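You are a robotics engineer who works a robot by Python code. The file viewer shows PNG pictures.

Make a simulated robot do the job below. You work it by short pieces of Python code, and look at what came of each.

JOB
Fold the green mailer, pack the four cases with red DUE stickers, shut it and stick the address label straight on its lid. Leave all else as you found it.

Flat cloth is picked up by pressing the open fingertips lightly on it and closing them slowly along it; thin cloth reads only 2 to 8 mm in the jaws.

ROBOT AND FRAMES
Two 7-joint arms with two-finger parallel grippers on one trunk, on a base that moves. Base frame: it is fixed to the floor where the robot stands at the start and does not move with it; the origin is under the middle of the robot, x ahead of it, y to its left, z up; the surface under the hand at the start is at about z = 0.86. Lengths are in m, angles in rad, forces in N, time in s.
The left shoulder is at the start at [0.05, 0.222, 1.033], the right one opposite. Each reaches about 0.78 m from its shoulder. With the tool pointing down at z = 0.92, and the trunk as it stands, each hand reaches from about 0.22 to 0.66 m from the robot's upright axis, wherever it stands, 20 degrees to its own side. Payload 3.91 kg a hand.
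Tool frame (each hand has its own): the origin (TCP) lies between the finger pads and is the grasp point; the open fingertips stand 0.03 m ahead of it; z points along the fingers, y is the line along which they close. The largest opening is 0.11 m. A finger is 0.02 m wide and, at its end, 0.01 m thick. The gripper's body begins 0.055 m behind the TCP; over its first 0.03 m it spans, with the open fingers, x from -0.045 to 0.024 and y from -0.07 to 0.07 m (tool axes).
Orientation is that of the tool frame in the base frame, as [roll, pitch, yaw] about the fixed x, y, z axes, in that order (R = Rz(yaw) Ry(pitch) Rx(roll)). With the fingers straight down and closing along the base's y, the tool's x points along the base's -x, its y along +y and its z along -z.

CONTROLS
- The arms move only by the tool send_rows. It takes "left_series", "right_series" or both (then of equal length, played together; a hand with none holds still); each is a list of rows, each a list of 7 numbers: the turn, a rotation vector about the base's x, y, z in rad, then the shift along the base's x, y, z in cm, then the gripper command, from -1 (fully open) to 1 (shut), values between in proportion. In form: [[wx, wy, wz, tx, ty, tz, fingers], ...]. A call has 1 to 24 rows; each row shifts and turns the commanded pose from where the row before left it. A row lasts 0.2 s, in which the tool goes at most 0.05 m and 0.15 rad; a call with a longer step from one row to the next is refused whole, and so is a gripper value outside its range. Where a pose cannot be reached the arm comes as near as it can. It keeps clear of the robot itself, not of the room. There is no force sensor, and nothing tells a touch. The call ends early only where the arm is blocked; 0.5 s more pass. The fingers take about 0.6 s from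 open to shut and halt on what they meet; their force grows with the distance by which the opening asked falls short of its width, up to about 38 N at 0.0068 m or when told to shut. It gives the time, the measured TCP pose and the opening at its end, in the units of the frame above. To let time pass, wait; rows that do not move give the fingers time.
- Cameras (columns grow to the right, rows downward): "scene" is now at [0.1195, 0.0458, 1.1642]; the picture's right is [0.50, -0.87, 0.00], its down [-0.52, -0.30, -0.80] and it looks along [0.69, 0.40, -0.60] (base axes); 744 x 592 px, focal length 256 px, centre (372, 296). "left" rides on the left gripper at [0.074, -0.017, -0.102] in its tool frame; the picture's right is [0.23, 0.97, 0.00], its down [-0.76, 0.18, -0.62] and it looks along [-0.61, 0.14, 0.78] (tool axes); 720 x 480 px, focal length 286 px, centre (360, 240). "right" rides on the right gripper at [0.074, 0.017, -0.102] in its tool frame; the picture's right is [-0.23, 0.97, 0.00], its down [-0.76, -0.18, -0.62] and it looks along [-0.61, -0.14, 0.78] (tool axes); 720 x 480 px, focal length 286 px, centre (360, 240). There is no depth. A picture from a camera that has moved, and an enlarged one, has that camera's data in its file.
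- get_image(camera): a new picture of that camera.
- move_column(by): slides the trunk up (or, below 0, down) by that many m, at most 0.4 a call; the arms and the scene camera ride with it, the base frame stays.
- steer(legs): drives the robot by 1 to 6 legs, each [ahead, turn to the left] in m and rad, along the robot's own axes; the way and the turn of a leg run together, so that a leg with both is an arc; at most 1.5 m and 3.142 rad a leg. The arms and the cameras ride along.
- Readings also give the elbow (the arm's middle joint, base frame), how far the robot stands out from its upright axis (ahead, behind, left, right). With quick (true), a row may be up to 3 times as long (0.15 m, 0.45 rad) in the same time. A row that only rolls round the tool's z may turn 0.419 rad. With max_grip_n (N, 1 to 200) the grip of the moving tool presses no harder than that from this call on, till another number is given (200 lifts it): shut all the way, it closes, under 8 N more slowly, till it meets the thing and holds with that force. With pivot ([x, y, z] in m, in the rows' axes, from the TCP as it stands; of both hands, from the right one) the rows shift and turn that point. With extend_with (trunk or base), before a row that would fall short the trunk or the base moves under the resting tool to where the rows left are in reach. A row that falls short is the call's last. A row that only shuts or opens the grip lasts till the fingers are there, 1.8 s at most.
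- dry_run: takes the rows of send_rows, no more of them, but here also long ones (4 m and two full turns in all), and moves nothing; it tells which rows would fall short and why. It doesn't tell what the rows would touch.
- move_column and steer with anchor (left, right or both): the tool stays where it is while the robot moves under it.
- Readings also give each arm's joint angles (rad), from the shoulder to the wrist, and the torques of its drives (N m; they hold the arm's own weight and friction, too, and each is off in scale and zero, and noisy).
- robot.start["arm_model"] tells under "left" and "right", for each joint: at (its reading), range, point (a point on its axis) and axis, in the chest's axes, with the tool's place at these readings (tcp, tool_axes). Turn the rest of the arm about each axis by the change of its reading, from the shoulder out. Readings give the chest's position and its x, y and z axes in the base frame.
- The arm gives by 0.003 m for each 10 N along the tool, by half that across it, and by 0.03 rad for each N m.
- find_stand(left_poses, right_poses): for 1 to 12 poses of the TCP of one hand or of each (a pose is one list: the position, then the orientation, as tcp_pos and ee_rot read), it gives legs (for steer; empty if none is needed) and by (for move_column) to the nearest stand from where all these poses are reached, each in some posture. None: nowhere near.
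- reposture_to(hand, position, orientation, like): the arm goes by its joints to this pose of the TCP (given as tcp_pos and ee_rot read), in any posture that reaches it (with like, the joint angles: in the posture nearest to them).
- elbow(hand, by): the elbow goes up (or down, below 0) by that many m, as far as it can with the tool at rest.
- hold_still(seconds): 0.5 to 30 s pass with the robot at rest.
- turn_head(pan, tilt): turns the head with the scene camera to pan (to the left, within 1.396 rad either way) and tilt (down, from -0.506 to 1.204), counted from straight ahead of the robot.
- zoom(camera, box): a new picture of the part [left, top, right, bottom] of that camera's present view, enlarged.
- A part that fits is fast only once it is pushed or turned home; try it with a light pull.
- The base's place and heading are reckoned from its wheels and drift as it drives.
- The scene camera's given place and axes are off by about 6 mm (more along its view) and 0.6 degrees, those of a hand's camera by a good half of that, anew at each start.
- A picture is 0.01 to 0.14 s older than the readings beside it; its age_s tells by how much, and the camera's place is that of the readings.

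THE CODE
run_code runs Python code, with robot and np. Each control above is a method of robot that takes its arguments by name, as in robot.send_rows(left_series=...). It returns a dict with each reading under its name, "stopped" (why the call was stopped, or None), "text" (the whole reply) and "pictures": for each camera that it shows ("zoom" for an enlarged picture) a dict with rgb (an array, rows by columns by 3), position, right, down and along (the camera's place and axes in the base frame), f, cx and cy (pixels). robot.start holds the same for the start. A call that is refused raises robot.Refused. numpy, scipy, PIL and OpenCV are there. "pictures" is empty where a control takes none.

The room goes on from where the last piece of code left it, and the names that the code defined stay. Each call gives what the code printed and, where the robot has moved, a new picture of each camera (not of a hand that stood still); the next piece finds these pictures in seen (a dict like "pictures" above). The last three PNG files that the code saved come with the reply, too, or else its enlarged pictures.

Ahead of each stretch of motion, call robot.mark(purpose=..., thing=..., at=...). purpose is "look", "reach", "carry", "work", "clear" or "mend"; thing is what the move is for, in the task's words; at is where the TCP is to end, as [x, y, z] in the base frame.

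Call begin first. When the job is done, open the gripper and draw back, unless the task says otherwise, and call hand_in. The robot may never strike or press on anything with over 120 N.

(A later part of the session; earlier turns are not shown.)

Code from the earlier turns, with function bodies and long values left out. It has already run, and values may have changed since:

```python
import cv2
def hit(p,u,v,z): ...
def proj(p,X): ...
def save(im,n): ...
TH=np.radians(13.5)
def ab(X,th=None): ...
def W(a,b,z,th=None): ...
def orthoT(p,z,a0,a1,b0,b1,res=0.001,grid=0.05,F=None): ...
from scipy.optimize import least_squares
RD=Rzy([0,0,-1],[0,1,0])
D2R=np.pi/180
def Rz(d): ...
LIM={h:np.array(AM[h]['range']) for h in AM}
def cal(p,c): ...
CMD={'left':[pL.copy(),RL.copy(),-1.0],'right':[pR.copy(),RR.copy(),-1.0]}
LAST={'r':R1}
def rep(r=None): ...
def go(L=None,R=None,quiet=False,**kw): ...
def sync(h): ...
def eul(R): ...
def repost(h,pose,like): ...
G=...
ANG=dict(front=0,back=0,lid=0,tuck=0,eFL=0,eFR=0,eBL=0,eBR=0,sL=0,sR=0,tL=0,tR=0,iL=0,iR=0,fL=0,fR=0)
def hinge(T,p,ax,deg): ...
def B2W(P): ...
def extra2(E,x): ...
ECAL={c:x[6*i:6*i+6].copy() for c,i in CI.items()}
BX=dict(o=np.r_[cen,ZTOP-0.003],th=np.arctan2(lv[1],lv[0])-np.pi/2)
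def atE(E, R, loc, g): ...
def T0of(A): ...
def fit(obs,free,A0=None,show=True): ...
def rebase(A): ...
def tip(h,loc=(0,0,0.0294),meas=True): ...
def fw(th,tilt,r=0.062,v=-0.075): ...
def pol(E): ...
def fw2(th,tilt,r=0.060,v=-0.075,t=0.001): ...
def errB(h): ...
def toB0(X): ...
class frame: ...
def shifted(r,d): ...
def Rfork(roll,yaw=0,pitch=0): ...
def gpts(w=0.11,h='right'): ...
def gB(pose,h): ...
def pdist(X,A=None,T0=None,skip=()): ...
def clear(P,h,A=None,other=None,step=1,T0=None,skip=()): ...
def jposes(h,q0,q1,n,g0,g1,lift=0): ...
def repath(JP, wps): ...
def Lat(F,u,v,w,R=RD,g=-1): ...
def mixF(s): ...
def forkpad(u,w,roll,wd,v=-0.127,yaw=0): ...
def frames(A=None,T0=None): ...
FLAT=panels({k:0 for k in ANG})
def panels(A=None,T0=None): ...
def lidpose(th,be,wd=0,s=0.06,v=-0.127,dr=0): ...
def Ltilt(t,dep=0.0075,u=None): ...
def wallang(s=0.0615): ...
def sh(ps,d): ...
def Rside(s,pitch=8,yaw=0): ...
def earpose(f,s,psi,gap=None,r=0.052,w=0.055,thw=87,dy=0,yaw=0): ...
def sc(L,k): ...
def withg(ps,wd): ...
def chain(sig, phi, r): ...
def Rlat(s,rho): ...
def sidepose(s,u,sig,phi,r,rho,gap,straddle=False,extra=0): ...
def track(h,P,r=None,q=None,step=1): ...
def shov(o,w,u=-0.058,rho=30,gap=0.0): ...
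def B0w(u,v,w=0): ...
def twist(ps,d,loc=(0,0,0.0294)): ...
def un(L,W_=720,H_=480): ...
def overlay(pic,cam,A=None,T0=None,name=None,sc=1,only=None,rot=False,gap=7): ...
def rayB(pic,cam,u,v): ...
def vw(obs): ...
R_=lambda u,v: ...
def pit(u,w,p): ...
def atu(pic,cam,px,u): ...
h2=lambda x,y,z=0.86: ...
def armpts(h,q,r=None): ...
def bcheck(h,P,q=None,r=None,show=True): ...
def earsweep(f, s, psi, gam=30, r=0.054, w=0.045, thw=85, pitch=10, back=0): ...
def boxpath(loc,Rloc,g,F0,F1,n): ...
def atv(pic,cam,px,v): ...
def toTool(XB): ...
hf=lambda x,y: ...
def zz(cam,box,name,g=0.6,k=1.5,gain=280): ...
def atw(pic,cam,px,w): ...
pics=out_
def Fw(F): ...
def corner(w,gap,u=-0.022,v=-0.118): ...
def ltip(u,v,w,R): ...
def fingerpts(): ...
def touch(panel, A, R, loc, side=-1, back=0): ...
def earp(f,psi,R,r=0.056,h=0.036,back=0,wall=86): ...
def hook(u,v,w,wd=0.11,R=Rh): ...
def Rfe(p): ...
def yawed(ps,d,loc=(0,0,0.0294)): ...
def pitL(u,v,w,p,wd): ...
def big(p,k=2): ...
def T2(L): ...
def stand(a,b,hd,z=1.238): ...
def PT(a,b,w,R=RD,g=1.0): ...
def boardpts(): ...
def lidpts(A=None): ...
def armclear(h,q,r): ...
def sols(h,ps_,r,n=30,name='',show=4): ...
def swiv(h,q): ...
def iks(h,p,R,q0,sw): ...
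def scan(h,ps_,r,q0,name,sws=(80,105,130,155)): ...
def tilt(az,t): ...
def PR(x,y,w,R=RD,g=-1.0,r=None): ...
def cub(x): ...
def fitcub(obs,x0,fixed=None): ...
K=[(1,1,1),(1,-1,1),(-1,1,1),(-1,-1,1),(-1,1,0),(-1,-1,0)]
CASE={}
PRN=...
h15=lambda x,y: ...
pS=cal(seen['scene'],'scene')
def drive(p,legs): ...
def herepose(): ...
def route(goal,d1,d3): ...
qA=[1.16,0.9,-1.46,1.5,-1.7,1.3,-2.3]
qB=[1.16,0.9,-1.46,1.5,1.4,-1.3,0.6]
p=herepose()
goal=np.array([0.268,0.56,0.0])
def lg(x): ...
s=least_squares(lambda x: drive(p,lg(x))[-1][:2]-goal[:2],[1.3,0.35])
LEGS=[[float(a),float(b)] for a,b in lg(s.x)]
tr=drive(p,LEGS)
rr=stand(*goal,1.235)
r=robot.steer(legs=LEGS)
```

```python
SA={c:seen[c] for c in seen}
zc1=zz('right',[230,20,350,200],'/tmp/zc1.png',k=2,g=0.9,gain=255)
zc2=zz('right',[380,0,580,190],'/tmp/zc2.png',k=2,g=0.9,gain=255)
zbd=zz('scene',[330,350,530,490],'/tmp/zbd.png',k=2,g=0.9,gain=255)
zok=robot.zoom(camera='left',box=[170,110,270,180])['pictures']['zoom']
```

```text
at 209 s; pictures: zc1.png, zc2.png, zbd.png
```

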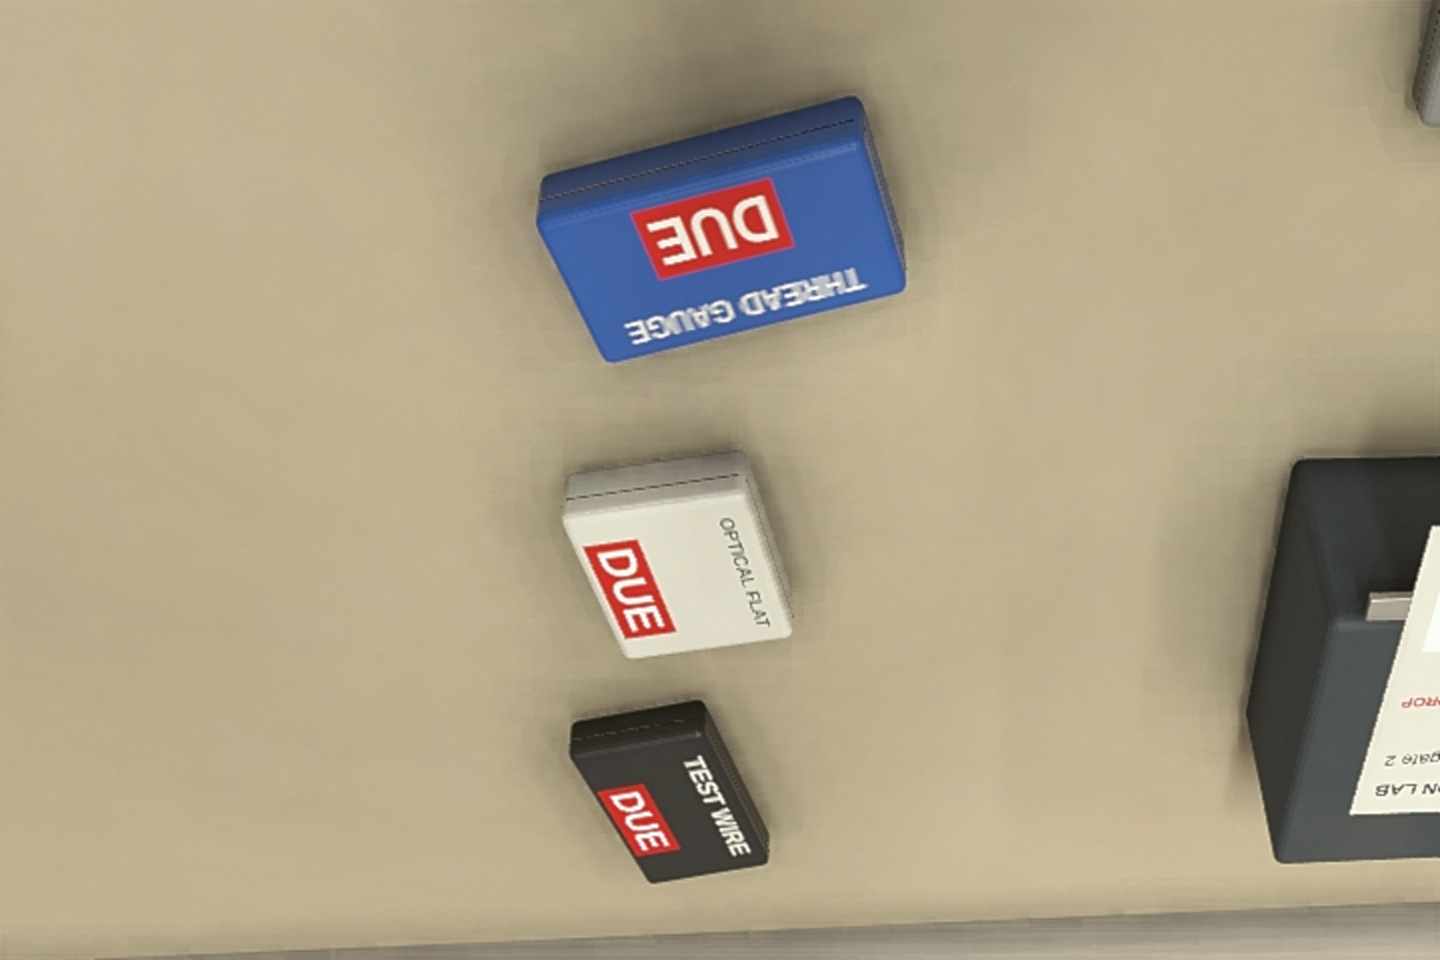

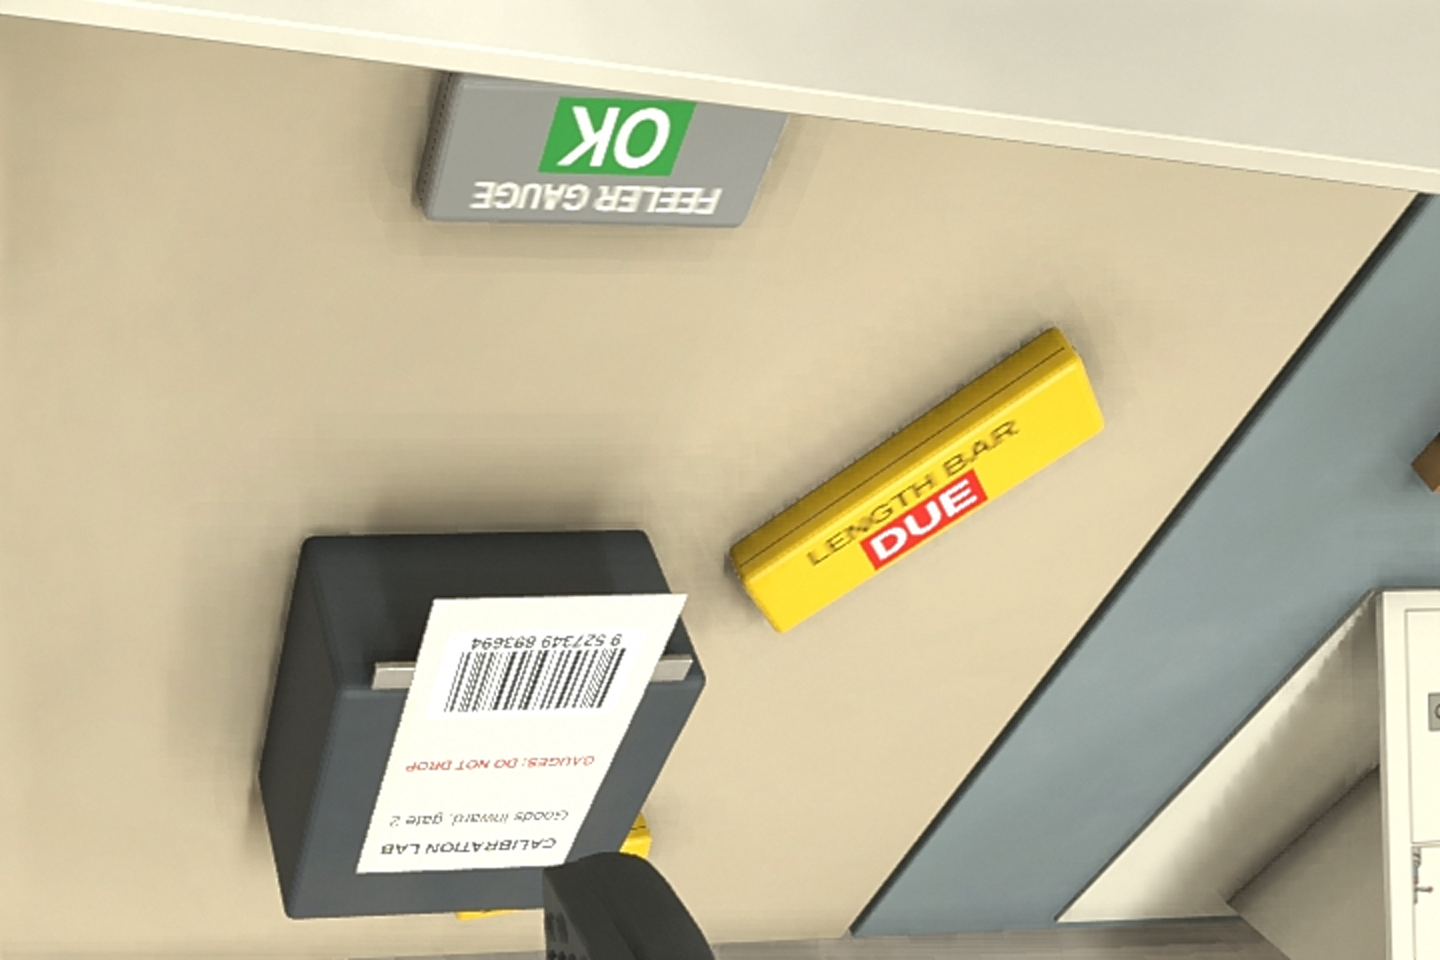

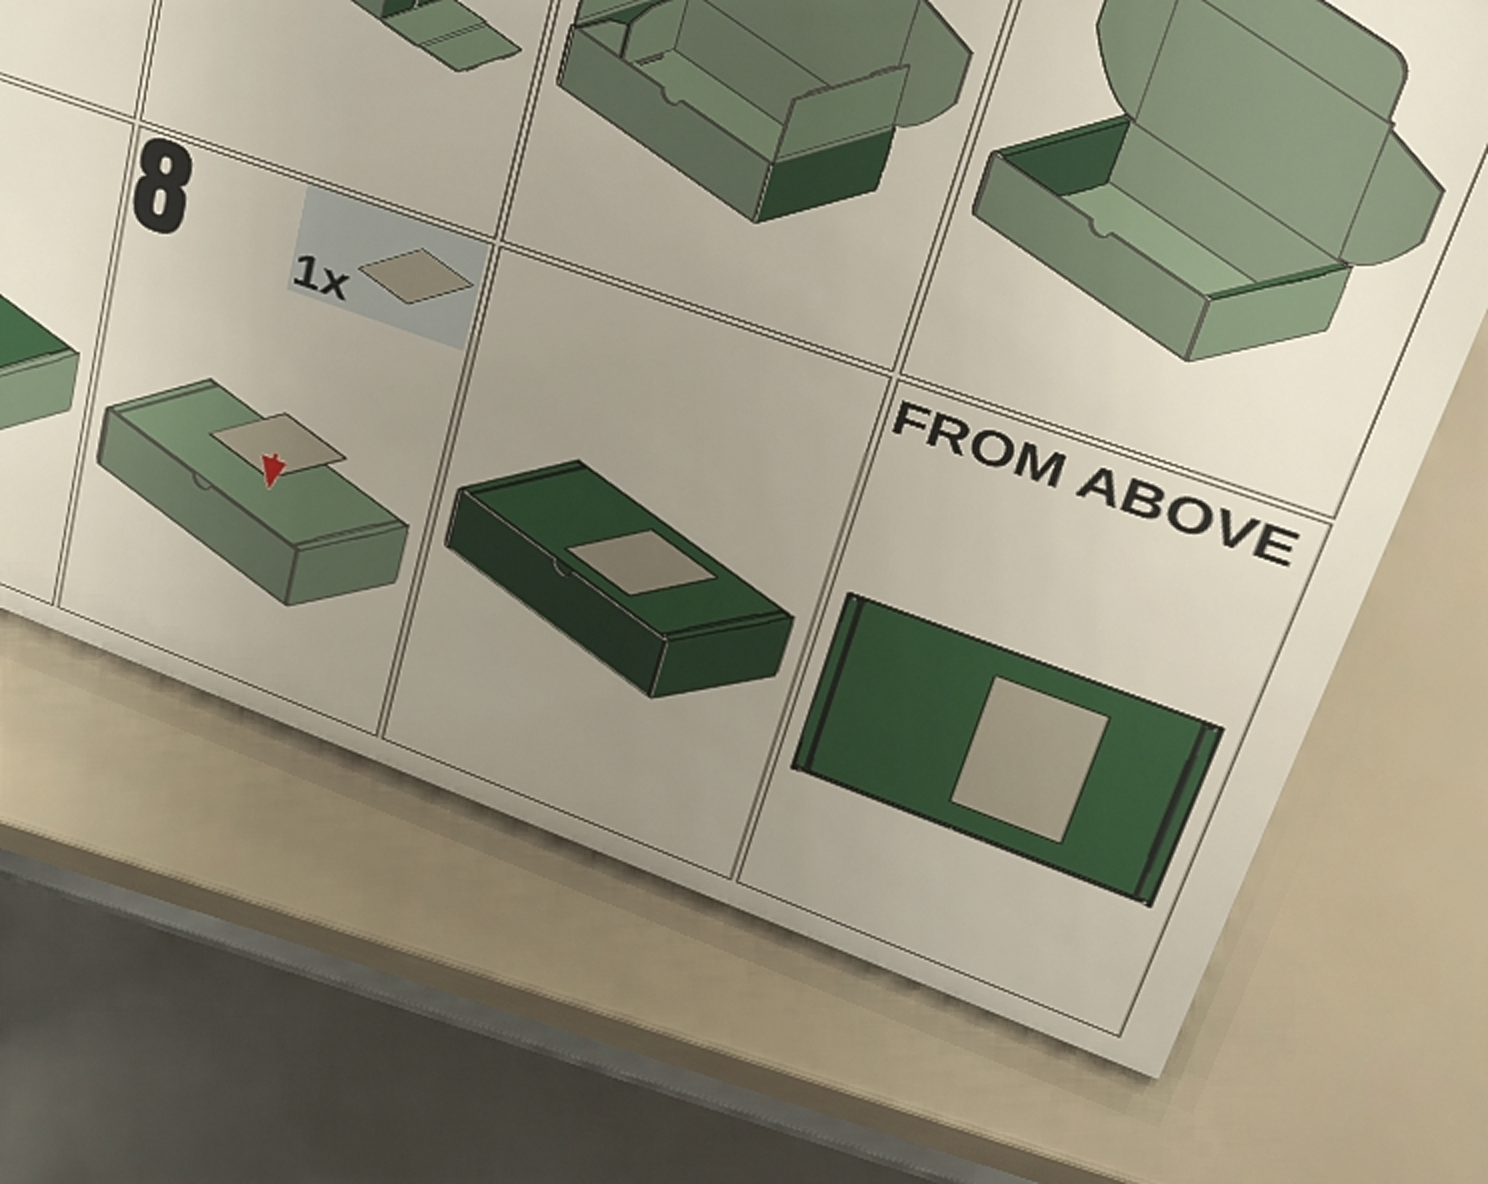

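```python
import inspect
names='cal ray hit proj tri perp rayB atu atv atw hf zz save orthoT Bw toB B2W RB Fw ab W fitcub cub fk ik iks swiv scan sols ikall track toChest fkW jposes repath marg stand armclear bcheck lidpts clear gB gpts pdist PB PT PR atE ltip touch earp gw Rx Ry Rz tilt Rlat Rside Rfork Rzx Rzy yawed twist sh withg line seg spline boxpath go dry rep sync repost mark tip herepose drive route frames panels T0of fit rebase sc overlay'.split()
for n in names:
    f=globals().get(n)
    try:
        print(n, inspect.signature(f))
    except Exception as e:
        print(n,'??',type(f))
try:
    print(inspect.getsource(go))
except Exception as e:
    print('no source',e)
print(BX, CASE, PRN, K if not callable(K) else 'K fn')
print(G); print(ANG)
```

```text
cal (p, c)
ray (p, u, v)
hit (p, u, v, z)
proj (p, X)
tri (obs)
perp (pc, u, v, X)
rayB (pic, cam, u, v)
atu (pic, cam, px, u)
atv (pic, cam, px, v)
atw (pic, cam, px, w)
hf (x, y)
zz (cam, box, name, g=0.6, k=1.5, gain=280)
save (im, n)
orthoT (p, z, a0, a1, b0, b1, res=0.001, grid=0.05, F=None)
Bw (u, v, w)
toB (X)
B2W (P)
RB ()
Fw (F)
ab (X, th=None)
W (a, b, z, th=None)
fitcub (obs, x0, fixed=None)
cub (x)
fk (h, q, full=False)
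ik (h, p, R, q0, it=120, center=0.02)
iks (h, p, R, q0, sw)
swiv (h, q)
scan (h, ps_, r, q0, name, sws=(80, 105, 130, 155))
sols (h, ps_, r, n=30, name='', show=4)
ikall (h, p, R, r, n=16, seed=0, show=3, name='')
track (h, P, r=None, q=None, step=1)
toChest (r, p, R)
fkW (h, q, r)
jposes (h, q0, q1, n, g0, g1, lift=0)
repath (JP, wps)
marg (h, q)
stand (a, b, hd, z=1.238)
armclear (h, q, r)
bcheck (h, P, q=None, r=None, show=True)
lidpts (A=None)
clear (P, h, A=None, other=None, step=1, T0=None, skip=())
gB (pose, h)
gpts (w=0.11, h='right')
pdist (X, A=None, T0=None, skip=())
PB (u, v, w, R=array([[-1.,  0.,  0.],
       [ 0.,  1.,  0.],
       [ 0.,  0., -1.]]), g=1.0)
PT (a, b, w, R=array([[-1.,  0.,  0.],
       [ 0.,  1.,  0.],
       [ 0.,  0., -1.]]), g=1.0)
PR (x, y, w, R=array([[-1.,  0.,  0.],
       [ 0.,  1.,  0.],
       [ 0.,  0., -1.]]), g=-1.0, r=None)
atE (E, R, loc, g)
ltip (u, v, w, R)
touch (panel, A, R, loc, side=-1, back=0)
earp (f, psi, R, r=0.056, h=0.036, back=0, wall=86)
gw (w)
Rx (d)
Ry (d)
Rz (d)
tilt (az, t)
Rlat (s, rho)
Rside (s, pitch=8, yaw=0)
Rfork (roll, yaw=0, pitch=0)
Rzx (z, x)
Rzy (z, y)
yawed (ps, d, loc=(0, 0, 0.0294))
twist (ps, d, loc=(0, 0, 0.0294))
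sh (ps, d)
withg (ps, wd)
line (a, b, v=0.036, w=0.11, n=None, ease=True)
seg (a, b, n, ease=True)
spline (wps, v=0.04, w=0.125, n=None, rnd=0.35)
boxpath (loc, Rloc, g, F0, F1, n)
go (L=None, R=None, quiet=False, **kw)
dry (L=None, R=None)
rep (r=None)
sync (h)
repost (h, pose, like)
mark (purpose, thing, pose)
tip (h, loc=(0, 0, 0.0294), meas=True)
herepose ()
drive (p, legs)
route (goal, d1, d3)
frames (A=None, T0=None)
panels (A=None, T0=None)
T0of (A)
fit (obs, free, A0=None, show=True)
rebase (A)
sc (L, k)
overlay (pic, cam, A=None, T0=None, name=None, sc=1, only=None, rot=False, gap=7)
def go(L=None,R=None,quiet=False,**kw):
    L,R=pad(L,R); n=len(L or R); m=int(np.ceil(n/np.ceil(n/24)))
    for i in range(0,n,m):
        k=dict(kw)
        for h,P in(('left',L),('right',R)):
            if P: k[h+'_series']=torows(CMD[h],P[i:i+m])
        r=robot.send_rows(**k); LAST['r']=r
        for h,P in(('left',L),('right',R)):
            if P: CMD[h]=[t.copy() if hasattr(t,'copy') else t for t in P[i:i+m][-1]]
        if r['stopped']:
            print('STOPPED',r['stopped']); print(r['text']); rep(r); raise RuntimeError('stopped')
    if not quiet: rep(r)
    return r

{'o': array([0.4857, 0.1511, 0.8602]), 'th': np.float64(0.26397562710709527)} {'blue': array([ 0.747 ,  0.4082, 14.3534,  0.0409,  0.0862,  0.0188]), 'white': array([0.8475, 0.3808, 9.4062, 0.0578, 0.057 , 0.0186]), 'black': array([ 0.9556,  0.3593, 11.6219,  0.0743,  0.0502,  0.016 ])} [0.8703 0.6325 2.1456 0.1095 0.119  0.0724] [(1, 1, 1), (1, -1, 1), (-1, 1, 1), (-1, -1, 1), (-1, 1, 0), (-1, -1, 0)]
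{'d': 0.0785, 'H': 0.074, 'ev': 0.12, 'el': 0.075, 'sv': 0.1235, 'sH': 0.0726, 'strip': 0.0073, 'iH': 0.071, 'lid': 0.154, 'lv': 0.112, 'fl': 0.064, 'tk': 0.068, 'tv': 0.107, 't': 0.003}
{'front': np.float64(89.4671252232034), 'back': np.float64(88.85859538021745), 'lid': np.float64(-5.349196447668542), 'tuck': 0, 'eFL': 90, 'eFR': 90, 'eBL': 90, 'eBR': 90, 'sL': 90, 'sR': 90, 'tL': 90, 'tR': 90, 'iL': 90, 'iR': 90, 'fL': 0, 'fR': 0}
at 209 s; pictures: none, as the robot has not moved
```

```python
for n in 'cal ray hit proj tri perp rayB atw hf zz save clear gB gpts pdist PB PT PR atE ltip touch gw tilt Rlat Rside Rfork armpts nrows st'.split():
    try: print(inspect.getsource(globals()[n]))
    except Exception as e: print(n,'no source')
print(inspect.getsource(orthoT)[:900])
print(LIM)
S0={c:robot.get_image(camera=c)['pictures'][c] for c in ('scene','left','right')}
for c in S0: save(cv2.resize(S0[c]['rgb'],None,fx=2,fy=2,interpolation=cv2.INTER_CUBIC),'s0_'+c)
```

```text
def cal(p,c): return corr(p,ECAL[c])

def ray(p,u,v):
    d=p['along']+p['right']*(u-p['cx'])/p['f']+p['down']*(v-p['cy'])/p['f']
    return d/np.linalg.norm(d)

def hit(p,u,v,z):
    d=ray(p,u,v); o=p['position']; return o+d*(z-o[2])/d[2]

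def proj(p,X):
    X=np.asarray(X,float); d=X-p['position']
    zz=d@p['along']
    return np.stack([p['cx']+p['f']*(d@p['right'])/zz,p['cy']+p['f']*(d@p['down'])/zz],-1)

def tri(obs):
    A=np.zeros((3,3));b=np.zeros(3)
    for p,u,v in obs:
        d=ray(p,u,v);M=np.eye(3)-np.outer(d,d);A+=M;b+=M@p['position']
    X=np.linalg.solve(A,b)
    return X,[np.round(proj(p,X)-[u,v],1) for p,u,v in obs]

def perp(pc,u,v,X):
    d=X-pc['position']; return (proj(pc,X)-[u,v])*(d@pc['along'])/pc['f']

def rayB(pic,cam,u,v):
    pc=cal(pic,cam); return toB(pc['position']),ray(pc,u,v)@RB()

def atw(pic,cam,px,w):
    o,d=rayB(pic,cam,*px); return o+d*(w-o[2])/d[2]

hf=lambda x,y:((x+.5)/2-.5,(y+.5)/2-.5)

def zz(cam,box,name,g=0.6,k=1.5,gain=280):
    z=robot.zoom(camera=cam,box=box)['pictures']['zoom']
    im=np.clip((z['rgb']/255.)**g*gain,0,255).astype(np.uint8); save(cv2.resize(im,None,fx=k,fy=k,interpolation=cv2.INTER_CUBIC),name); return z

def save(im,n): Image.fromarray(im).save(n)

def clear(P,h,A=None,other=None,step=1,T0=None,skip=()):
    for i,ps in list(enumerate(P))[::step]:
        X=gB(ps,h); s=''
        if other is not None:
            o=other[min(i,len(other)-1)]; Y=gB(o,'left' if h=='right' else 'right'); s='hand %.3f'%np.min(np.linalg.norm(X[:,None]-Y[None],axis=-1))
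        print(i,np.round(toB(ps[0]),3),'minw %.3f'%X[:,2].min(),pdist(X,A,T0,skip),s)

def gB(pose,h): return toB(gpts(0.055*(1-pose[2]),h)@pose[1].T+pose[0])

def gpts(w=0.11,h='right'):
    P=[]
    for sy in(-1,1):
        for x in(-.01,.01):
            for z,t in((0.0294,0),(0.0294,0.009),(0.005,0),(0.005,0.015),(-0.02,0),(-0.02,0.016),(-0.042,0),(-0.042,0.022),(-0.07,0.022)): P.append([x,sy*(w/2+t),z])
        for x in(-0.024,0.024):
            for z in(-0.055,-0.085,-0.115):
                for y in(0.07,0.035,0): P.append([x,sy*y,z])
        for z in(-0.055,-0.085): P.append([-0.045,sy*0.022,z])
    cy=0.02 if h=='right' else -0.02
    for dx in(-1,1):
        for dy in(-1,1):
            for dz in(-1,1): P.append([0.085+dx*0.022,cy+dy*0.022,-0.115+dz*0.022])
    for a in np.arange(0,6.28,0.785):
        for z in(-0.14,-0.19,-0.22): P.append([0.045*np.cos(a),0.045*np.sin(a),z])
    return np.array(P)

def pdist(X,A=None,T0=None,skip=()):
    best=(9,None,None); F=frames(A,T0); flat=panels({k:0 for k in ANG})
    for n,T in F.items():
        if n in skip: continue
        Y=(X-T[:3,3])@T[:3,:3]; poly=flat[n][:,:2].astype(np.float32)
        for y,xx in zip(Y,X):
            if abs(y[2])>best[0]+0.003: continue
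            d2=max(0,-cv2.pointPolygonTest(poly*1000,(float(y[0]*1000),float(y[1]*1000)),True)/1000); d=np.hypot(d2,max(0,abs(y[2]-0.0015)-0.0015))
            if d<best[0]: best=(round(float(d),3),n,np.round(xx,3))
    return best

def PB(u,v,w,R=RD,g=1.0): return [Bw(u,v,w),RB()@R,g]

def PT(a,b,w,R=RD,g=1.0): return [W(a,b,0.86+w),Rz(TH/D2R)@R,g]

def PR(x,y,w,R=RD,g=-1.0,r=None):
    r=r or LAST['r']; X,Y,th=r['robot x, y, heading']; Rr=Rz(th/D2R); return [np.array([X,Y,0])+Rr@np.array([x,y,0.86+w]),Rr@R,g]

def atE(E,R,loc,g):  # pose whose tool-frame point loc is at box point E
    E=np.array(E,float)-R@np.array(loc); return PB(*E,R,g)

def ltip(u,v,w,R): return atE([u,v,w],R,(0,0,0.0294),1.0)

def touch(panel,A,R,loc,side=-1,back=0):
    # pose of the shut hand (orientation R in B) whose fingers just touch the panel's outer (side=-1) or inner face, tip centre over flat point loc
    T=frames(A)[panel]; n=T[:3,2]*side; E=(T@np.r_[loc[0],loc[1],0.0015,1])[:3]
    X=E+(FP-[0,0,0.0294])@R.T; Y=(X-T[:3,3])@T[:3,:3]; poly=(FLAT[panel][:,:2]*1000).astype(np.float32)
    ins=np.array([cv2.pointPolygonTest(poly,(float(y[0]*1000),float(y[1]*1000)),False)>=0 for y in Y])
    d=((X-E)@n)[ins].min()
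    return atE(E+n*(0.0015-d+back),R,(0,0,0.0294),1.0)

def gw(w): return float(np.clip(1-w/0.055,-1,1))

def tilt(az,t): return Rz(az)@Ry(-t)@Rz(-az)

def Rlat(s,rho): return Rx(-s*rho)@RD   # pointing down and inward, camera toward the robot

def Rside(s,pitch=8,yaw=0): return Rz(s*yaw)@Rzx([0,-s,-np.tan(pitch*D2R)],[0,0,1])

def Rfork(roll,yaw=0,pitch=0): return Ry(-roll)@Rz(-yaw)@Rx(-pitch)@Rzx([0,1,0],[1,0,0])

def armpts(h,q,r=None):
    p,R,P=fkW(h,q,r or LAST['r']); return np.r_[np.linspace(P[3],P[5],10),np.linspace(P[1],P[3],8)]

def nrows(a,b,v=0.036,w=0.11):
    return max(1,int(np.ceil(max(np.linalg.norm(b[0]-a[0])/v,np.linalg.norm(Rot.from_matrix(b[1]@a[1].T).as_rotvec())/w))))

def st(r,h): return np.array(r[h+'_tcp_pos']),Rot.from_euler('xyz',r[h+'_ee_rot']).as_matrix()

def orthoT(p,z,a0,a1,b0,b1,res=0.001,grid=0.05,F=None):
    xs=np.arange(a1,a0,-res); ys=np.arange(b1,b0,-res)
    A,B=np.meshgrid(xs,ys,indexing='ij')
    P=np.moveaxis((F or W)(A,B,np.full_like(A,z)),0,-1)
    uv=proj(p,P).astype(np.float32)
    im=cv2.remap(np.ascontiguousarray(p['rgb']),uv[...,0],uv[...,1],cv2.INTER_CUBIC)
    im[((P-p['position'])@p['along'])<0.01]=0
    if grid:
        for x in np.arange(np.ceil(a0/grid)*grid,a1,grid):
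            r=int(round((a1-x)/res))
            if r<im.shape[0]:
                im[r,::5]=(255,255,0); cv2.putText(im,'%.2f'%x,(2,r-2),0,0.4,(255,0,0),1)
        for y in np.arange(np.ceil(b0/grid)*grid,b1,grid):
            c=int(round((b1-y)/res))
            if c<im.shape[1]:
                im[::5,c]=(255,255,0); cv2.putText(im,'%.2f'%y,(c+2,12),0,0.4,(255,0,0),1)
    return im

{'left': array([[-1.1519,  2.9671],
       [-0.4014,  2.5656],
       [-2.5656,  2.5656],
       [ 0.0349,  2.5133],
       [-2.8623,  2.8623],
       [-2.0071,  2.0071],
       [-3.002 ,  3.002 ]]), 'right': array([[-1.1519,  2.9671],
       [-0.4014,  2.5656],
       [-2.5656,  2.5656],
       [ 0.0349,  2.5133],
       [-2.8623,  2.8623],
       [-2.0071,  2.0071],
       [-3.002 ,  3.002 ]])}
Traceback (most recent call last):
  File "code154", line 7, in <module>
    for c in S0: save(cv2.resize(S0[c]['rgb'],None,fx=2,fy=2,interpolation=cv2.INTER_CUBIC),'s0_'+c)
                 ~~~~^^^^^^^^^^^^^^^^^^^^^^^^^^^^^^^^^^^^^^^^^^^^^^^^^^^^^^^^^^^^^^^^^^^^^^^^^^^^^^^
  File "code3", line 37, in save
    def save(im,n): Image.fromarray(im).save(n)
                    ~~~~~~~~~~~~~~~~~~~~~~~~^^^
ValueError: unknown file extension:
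at 209 s; pictures: none, as the robot has not moved
```

```python
for c in S0: save(cv2.resize(S0[c]['rgb'],None,fx=2,fy=2,interpolation=cv2.INTER_CUBIC),'s0_'+c+'.png')
print(zc1['rgb'].shape, zc1['f'], zc2['rgb'].shape, zc2['f'])
# (i,j,k): i along yaw (far=+1), j left=+1 (+b)
ob={'blue':[((1,-1,1),(608,363)),((1,1,1),(907,290)),((-1,-1,1),(536,220)),((-1,1,1),(864,139)),((-1,-1,0),(542,175)),((-1,1,0),(860,95))],
'white':[((1,-1,1),(626,659)),((1,1,1),(793,636)),((-1,-1,1),(562,517)),((-1,1,1),(750,486)),((-1,-1,0),(568,473)),((-1,1,0),(744,450))],
'black':[((1,-1,1),(651,884)),((1,1,1),(770,863)),((-1,-1,1),(569,752)),((-1,1,1),(710,730)),((-1,-1,0),(572,720)),((-1,1,0),(705,699))]}
NEW={}
for n in ob:
    print(n,np.round(CASE[n],4)); NEW[n]=fitcub([(zc1,'right',2,ob[n])],CASE[n])
```

```text
(480, 720, 3) 761.4 (480, 720, 3) 721.3
blue [ 0.747   0.4082 14.3534  0.0409  0.0862  0.0188]
[ 0.7459  0.3903 13.2738  0.0383  0.0836  0.0194] res [0.3 0.3 0.2 0.3 0.1 0.2]
white [0.8475 0.3808 9.4062 0.0578 0.057  0.0186]
[0.8462 0.3613 7.6475 0.0556 0.0552 0.0183] res [0.6 0.3 0.7 1.5 0.6 0.9]
black [ 0.9556  0.3593 11.6219  0.0743  0.0502  0.016 ]
[ 0.9544  0.3392 10.232   0.074   0.0495  0.015 ] res [0.6 0.6 0.4 1.3 0.4 0.8]
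at 209 s; pictures: s0_scene.png, s0_left.png, s0_right.png
```

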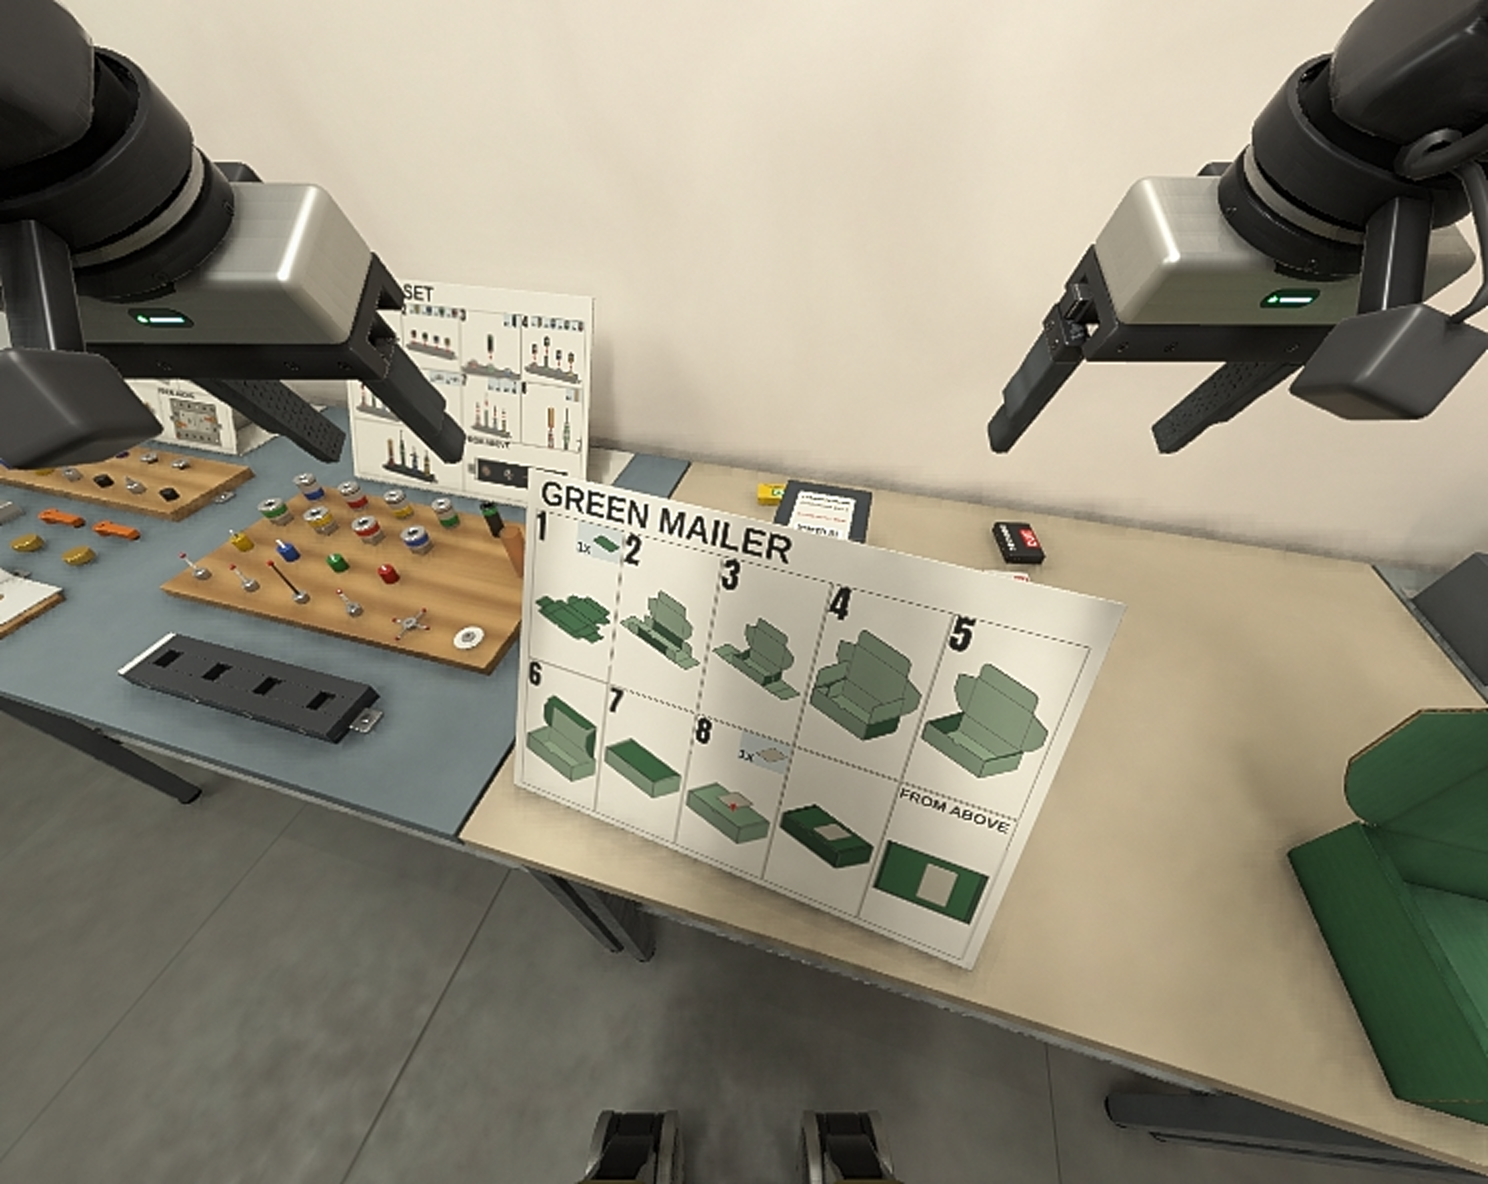

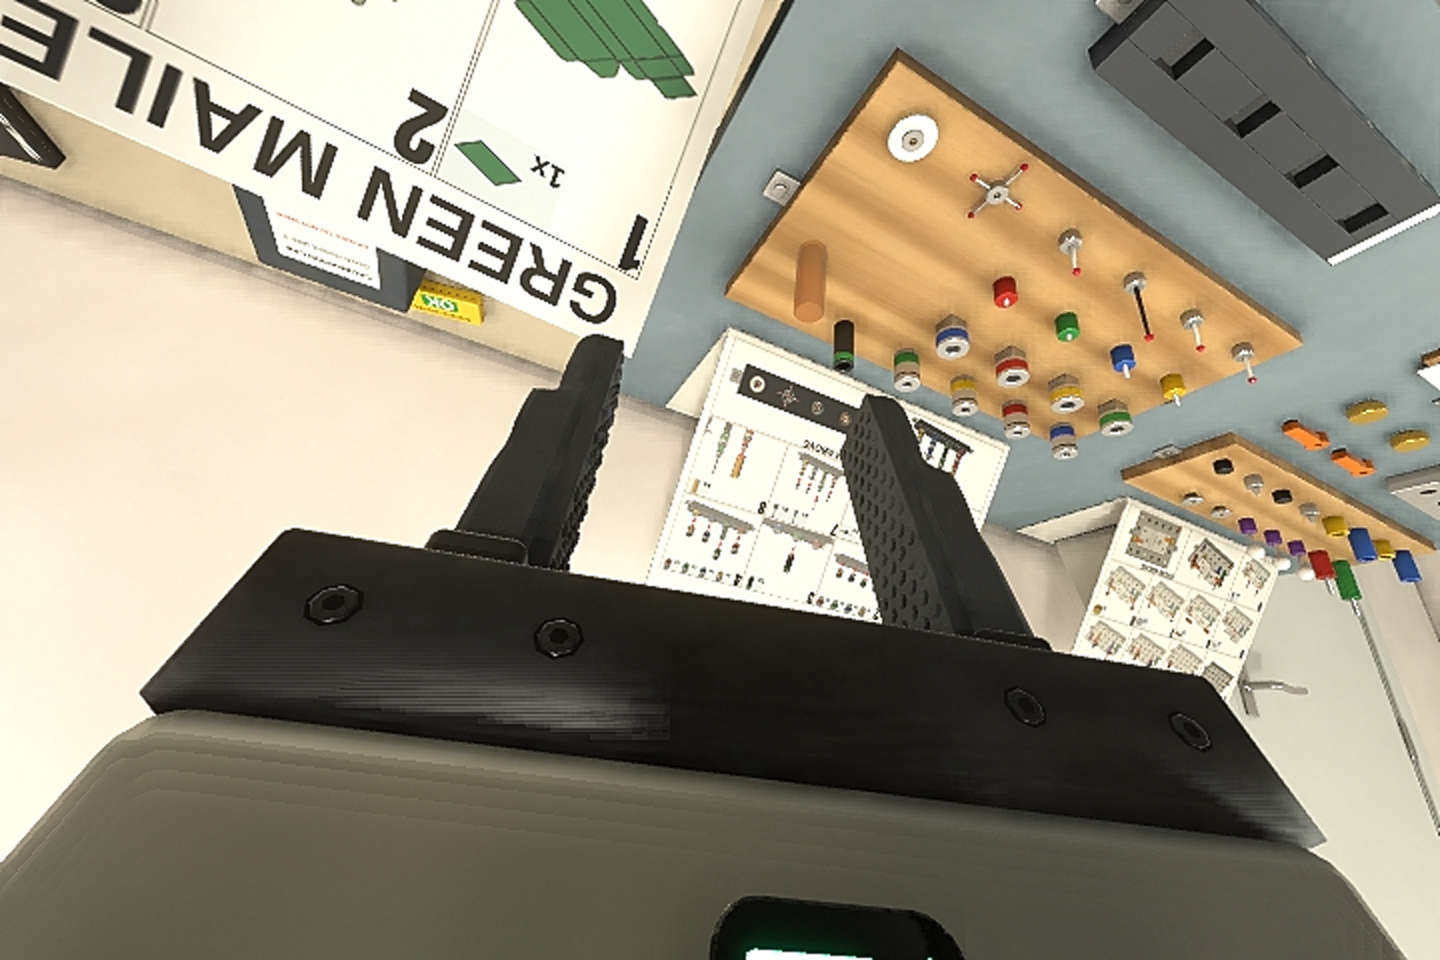

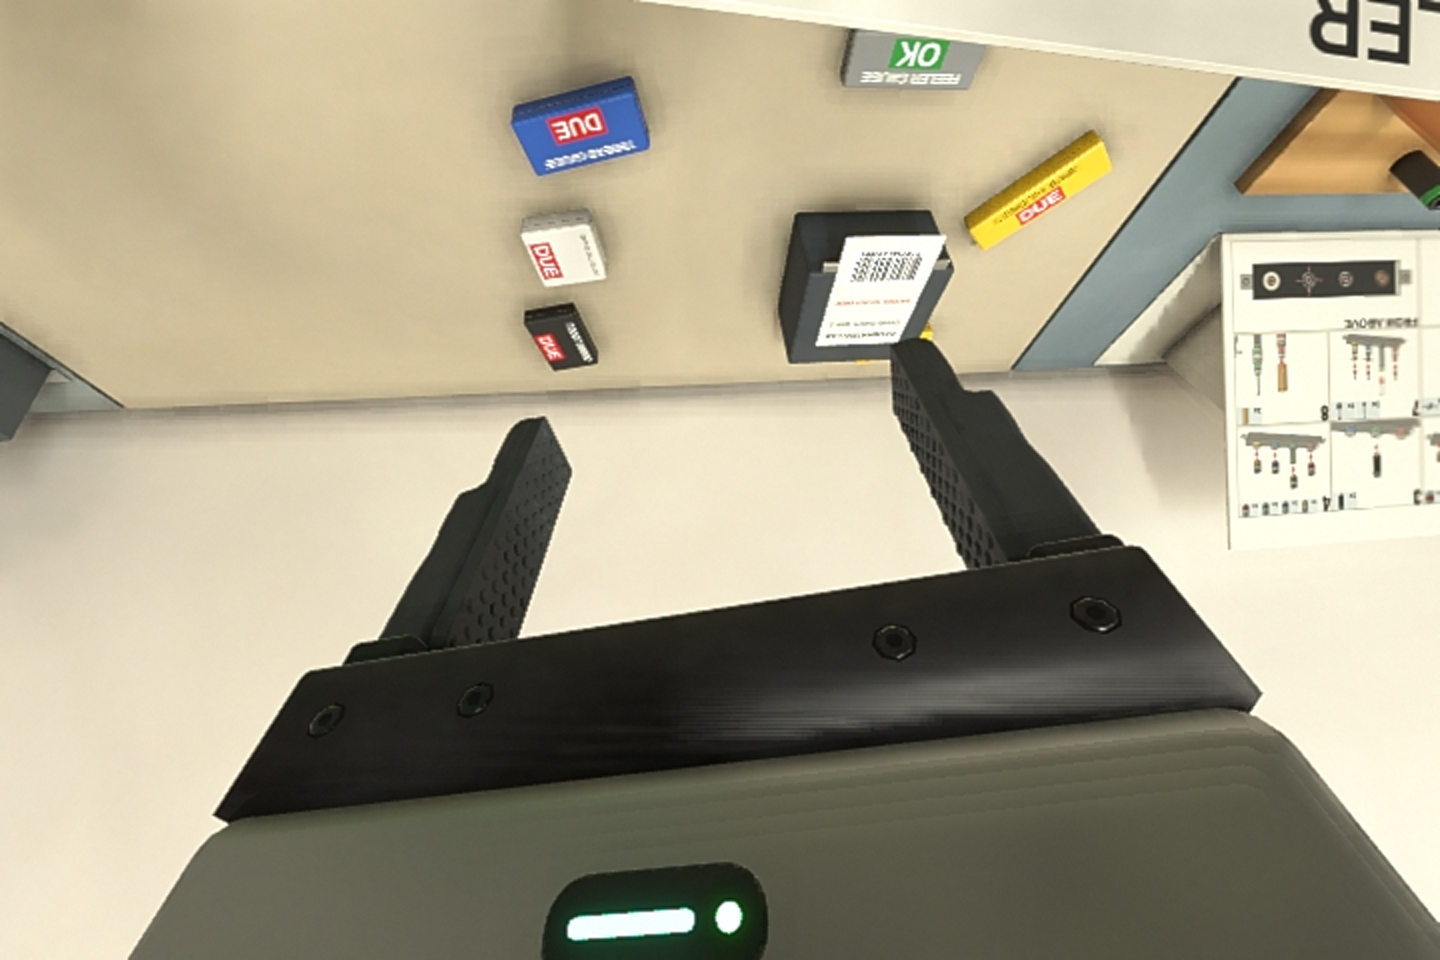

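```python
robot.mark(purpose='look',thing='green mailer',at=[float(t) for t in CMD['right'][0]])
r=robot.turn_head(pan=-0.8,tilt=0.75); LAST['r']=r
S1=robot.get_image(camera='scene')['pictures']['scene']
overlay(S1,'scene',name='s1.png',sc=2)
pc=cal(S1,'scene'); print(np.round(proj(pc,B2W(np.array([[-.08,.125,0],[.08,.125,0.3],[-.08,-.125,0],[.08,-.125,0.3]]))),0))
```

```text
[[481. 375.]
 [458. 212.]
 [549. 327.]
 [544. 183.]]
at 211 s; pictures: scene, s1.png
```

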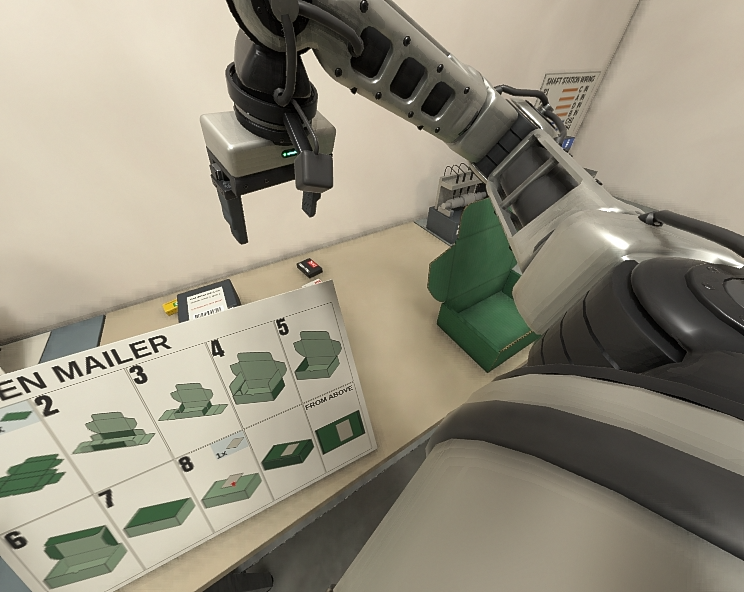

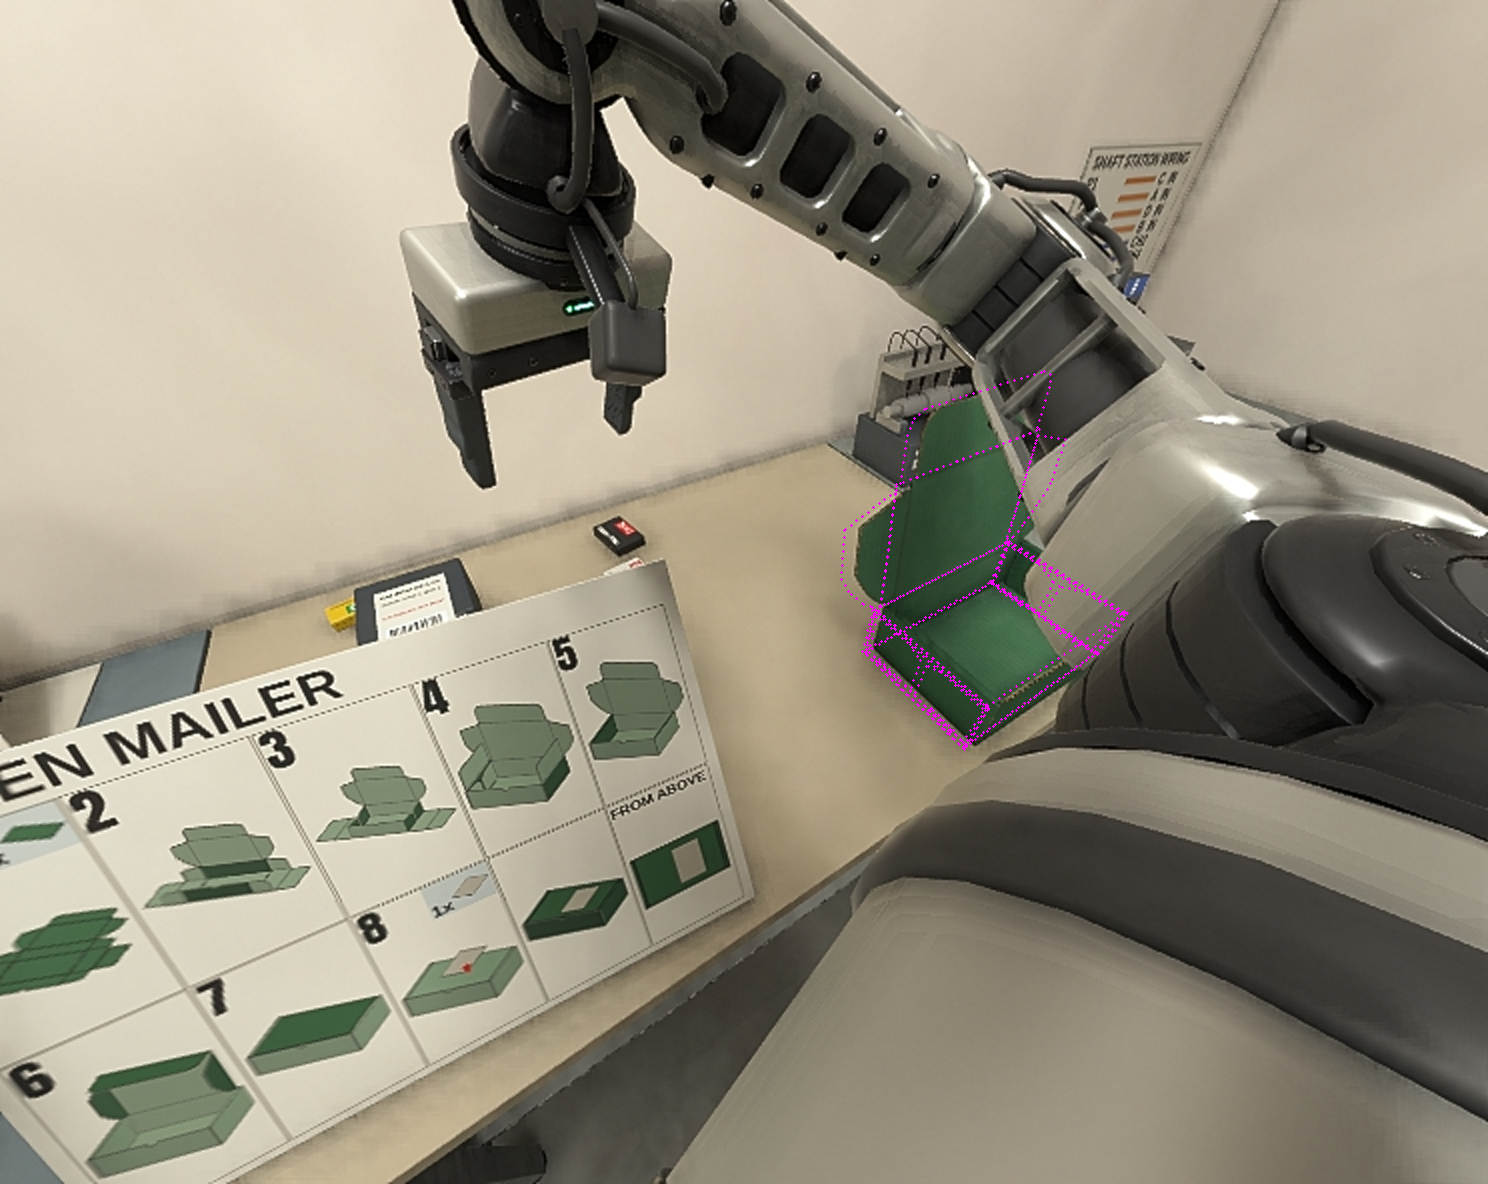

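```python
zb1=zz('scene',[410,260,550,385],'zb1.png',g=0.55,k=2)
print(zb1['rgb'].shape)
for n in('front','sL','back','lid','tuck','fL'): print(n,np.round(FLAT[n][:,:2],4).tolist())
print(ECAL)
```

```text
(592, 744, 3)
front [[-0.0785, -0.12], [-0.1525, -0.12], [-0.1525, 0.12], [-0.0785, 0.12]]
sL [[-0.08, 0.1235], [-0.08, 0.1965], [0.08, 0.1965], [0.08, 0.1235]]
back [[0.0785, -0.12], [0.1525, -0.12], [0.1525, 0.12], [0.0785, 0.12]]
lid [[0.1525, -0.112], [0.3065, -0.112], [0.3065, 0.112], [0.1525, 0.112]]
tuck [[0.3065, -0.107], [0.3545, -0.107], [0.3685, -0.101], [0.3745, -0.087], [0.3745, 0.087], [0.3685, 0.101], [0.3545, 0.107], [0.3065, 0.107]]
fL [[0.154, 0.112], [0.158, 0.125], [0.17, 0.14], [0.193, 0.16], [0.22, 0.176], [0.279, 0.176], [0.3, 0.112]]
{'scene': array([ 0.0025, -0.0026,  0.0071, -0.0049,  0.003 , -0.0005]), 'left': array([-0.003 , -0.0007,  0.0019,  0.0071, -0.0104, -0.0063]), 'right': array([ 0.0007, -0.0042, -0.0051,  0.0051,  0.0004,  0.0011])}
at 211 s; pictures: zb1.png
```

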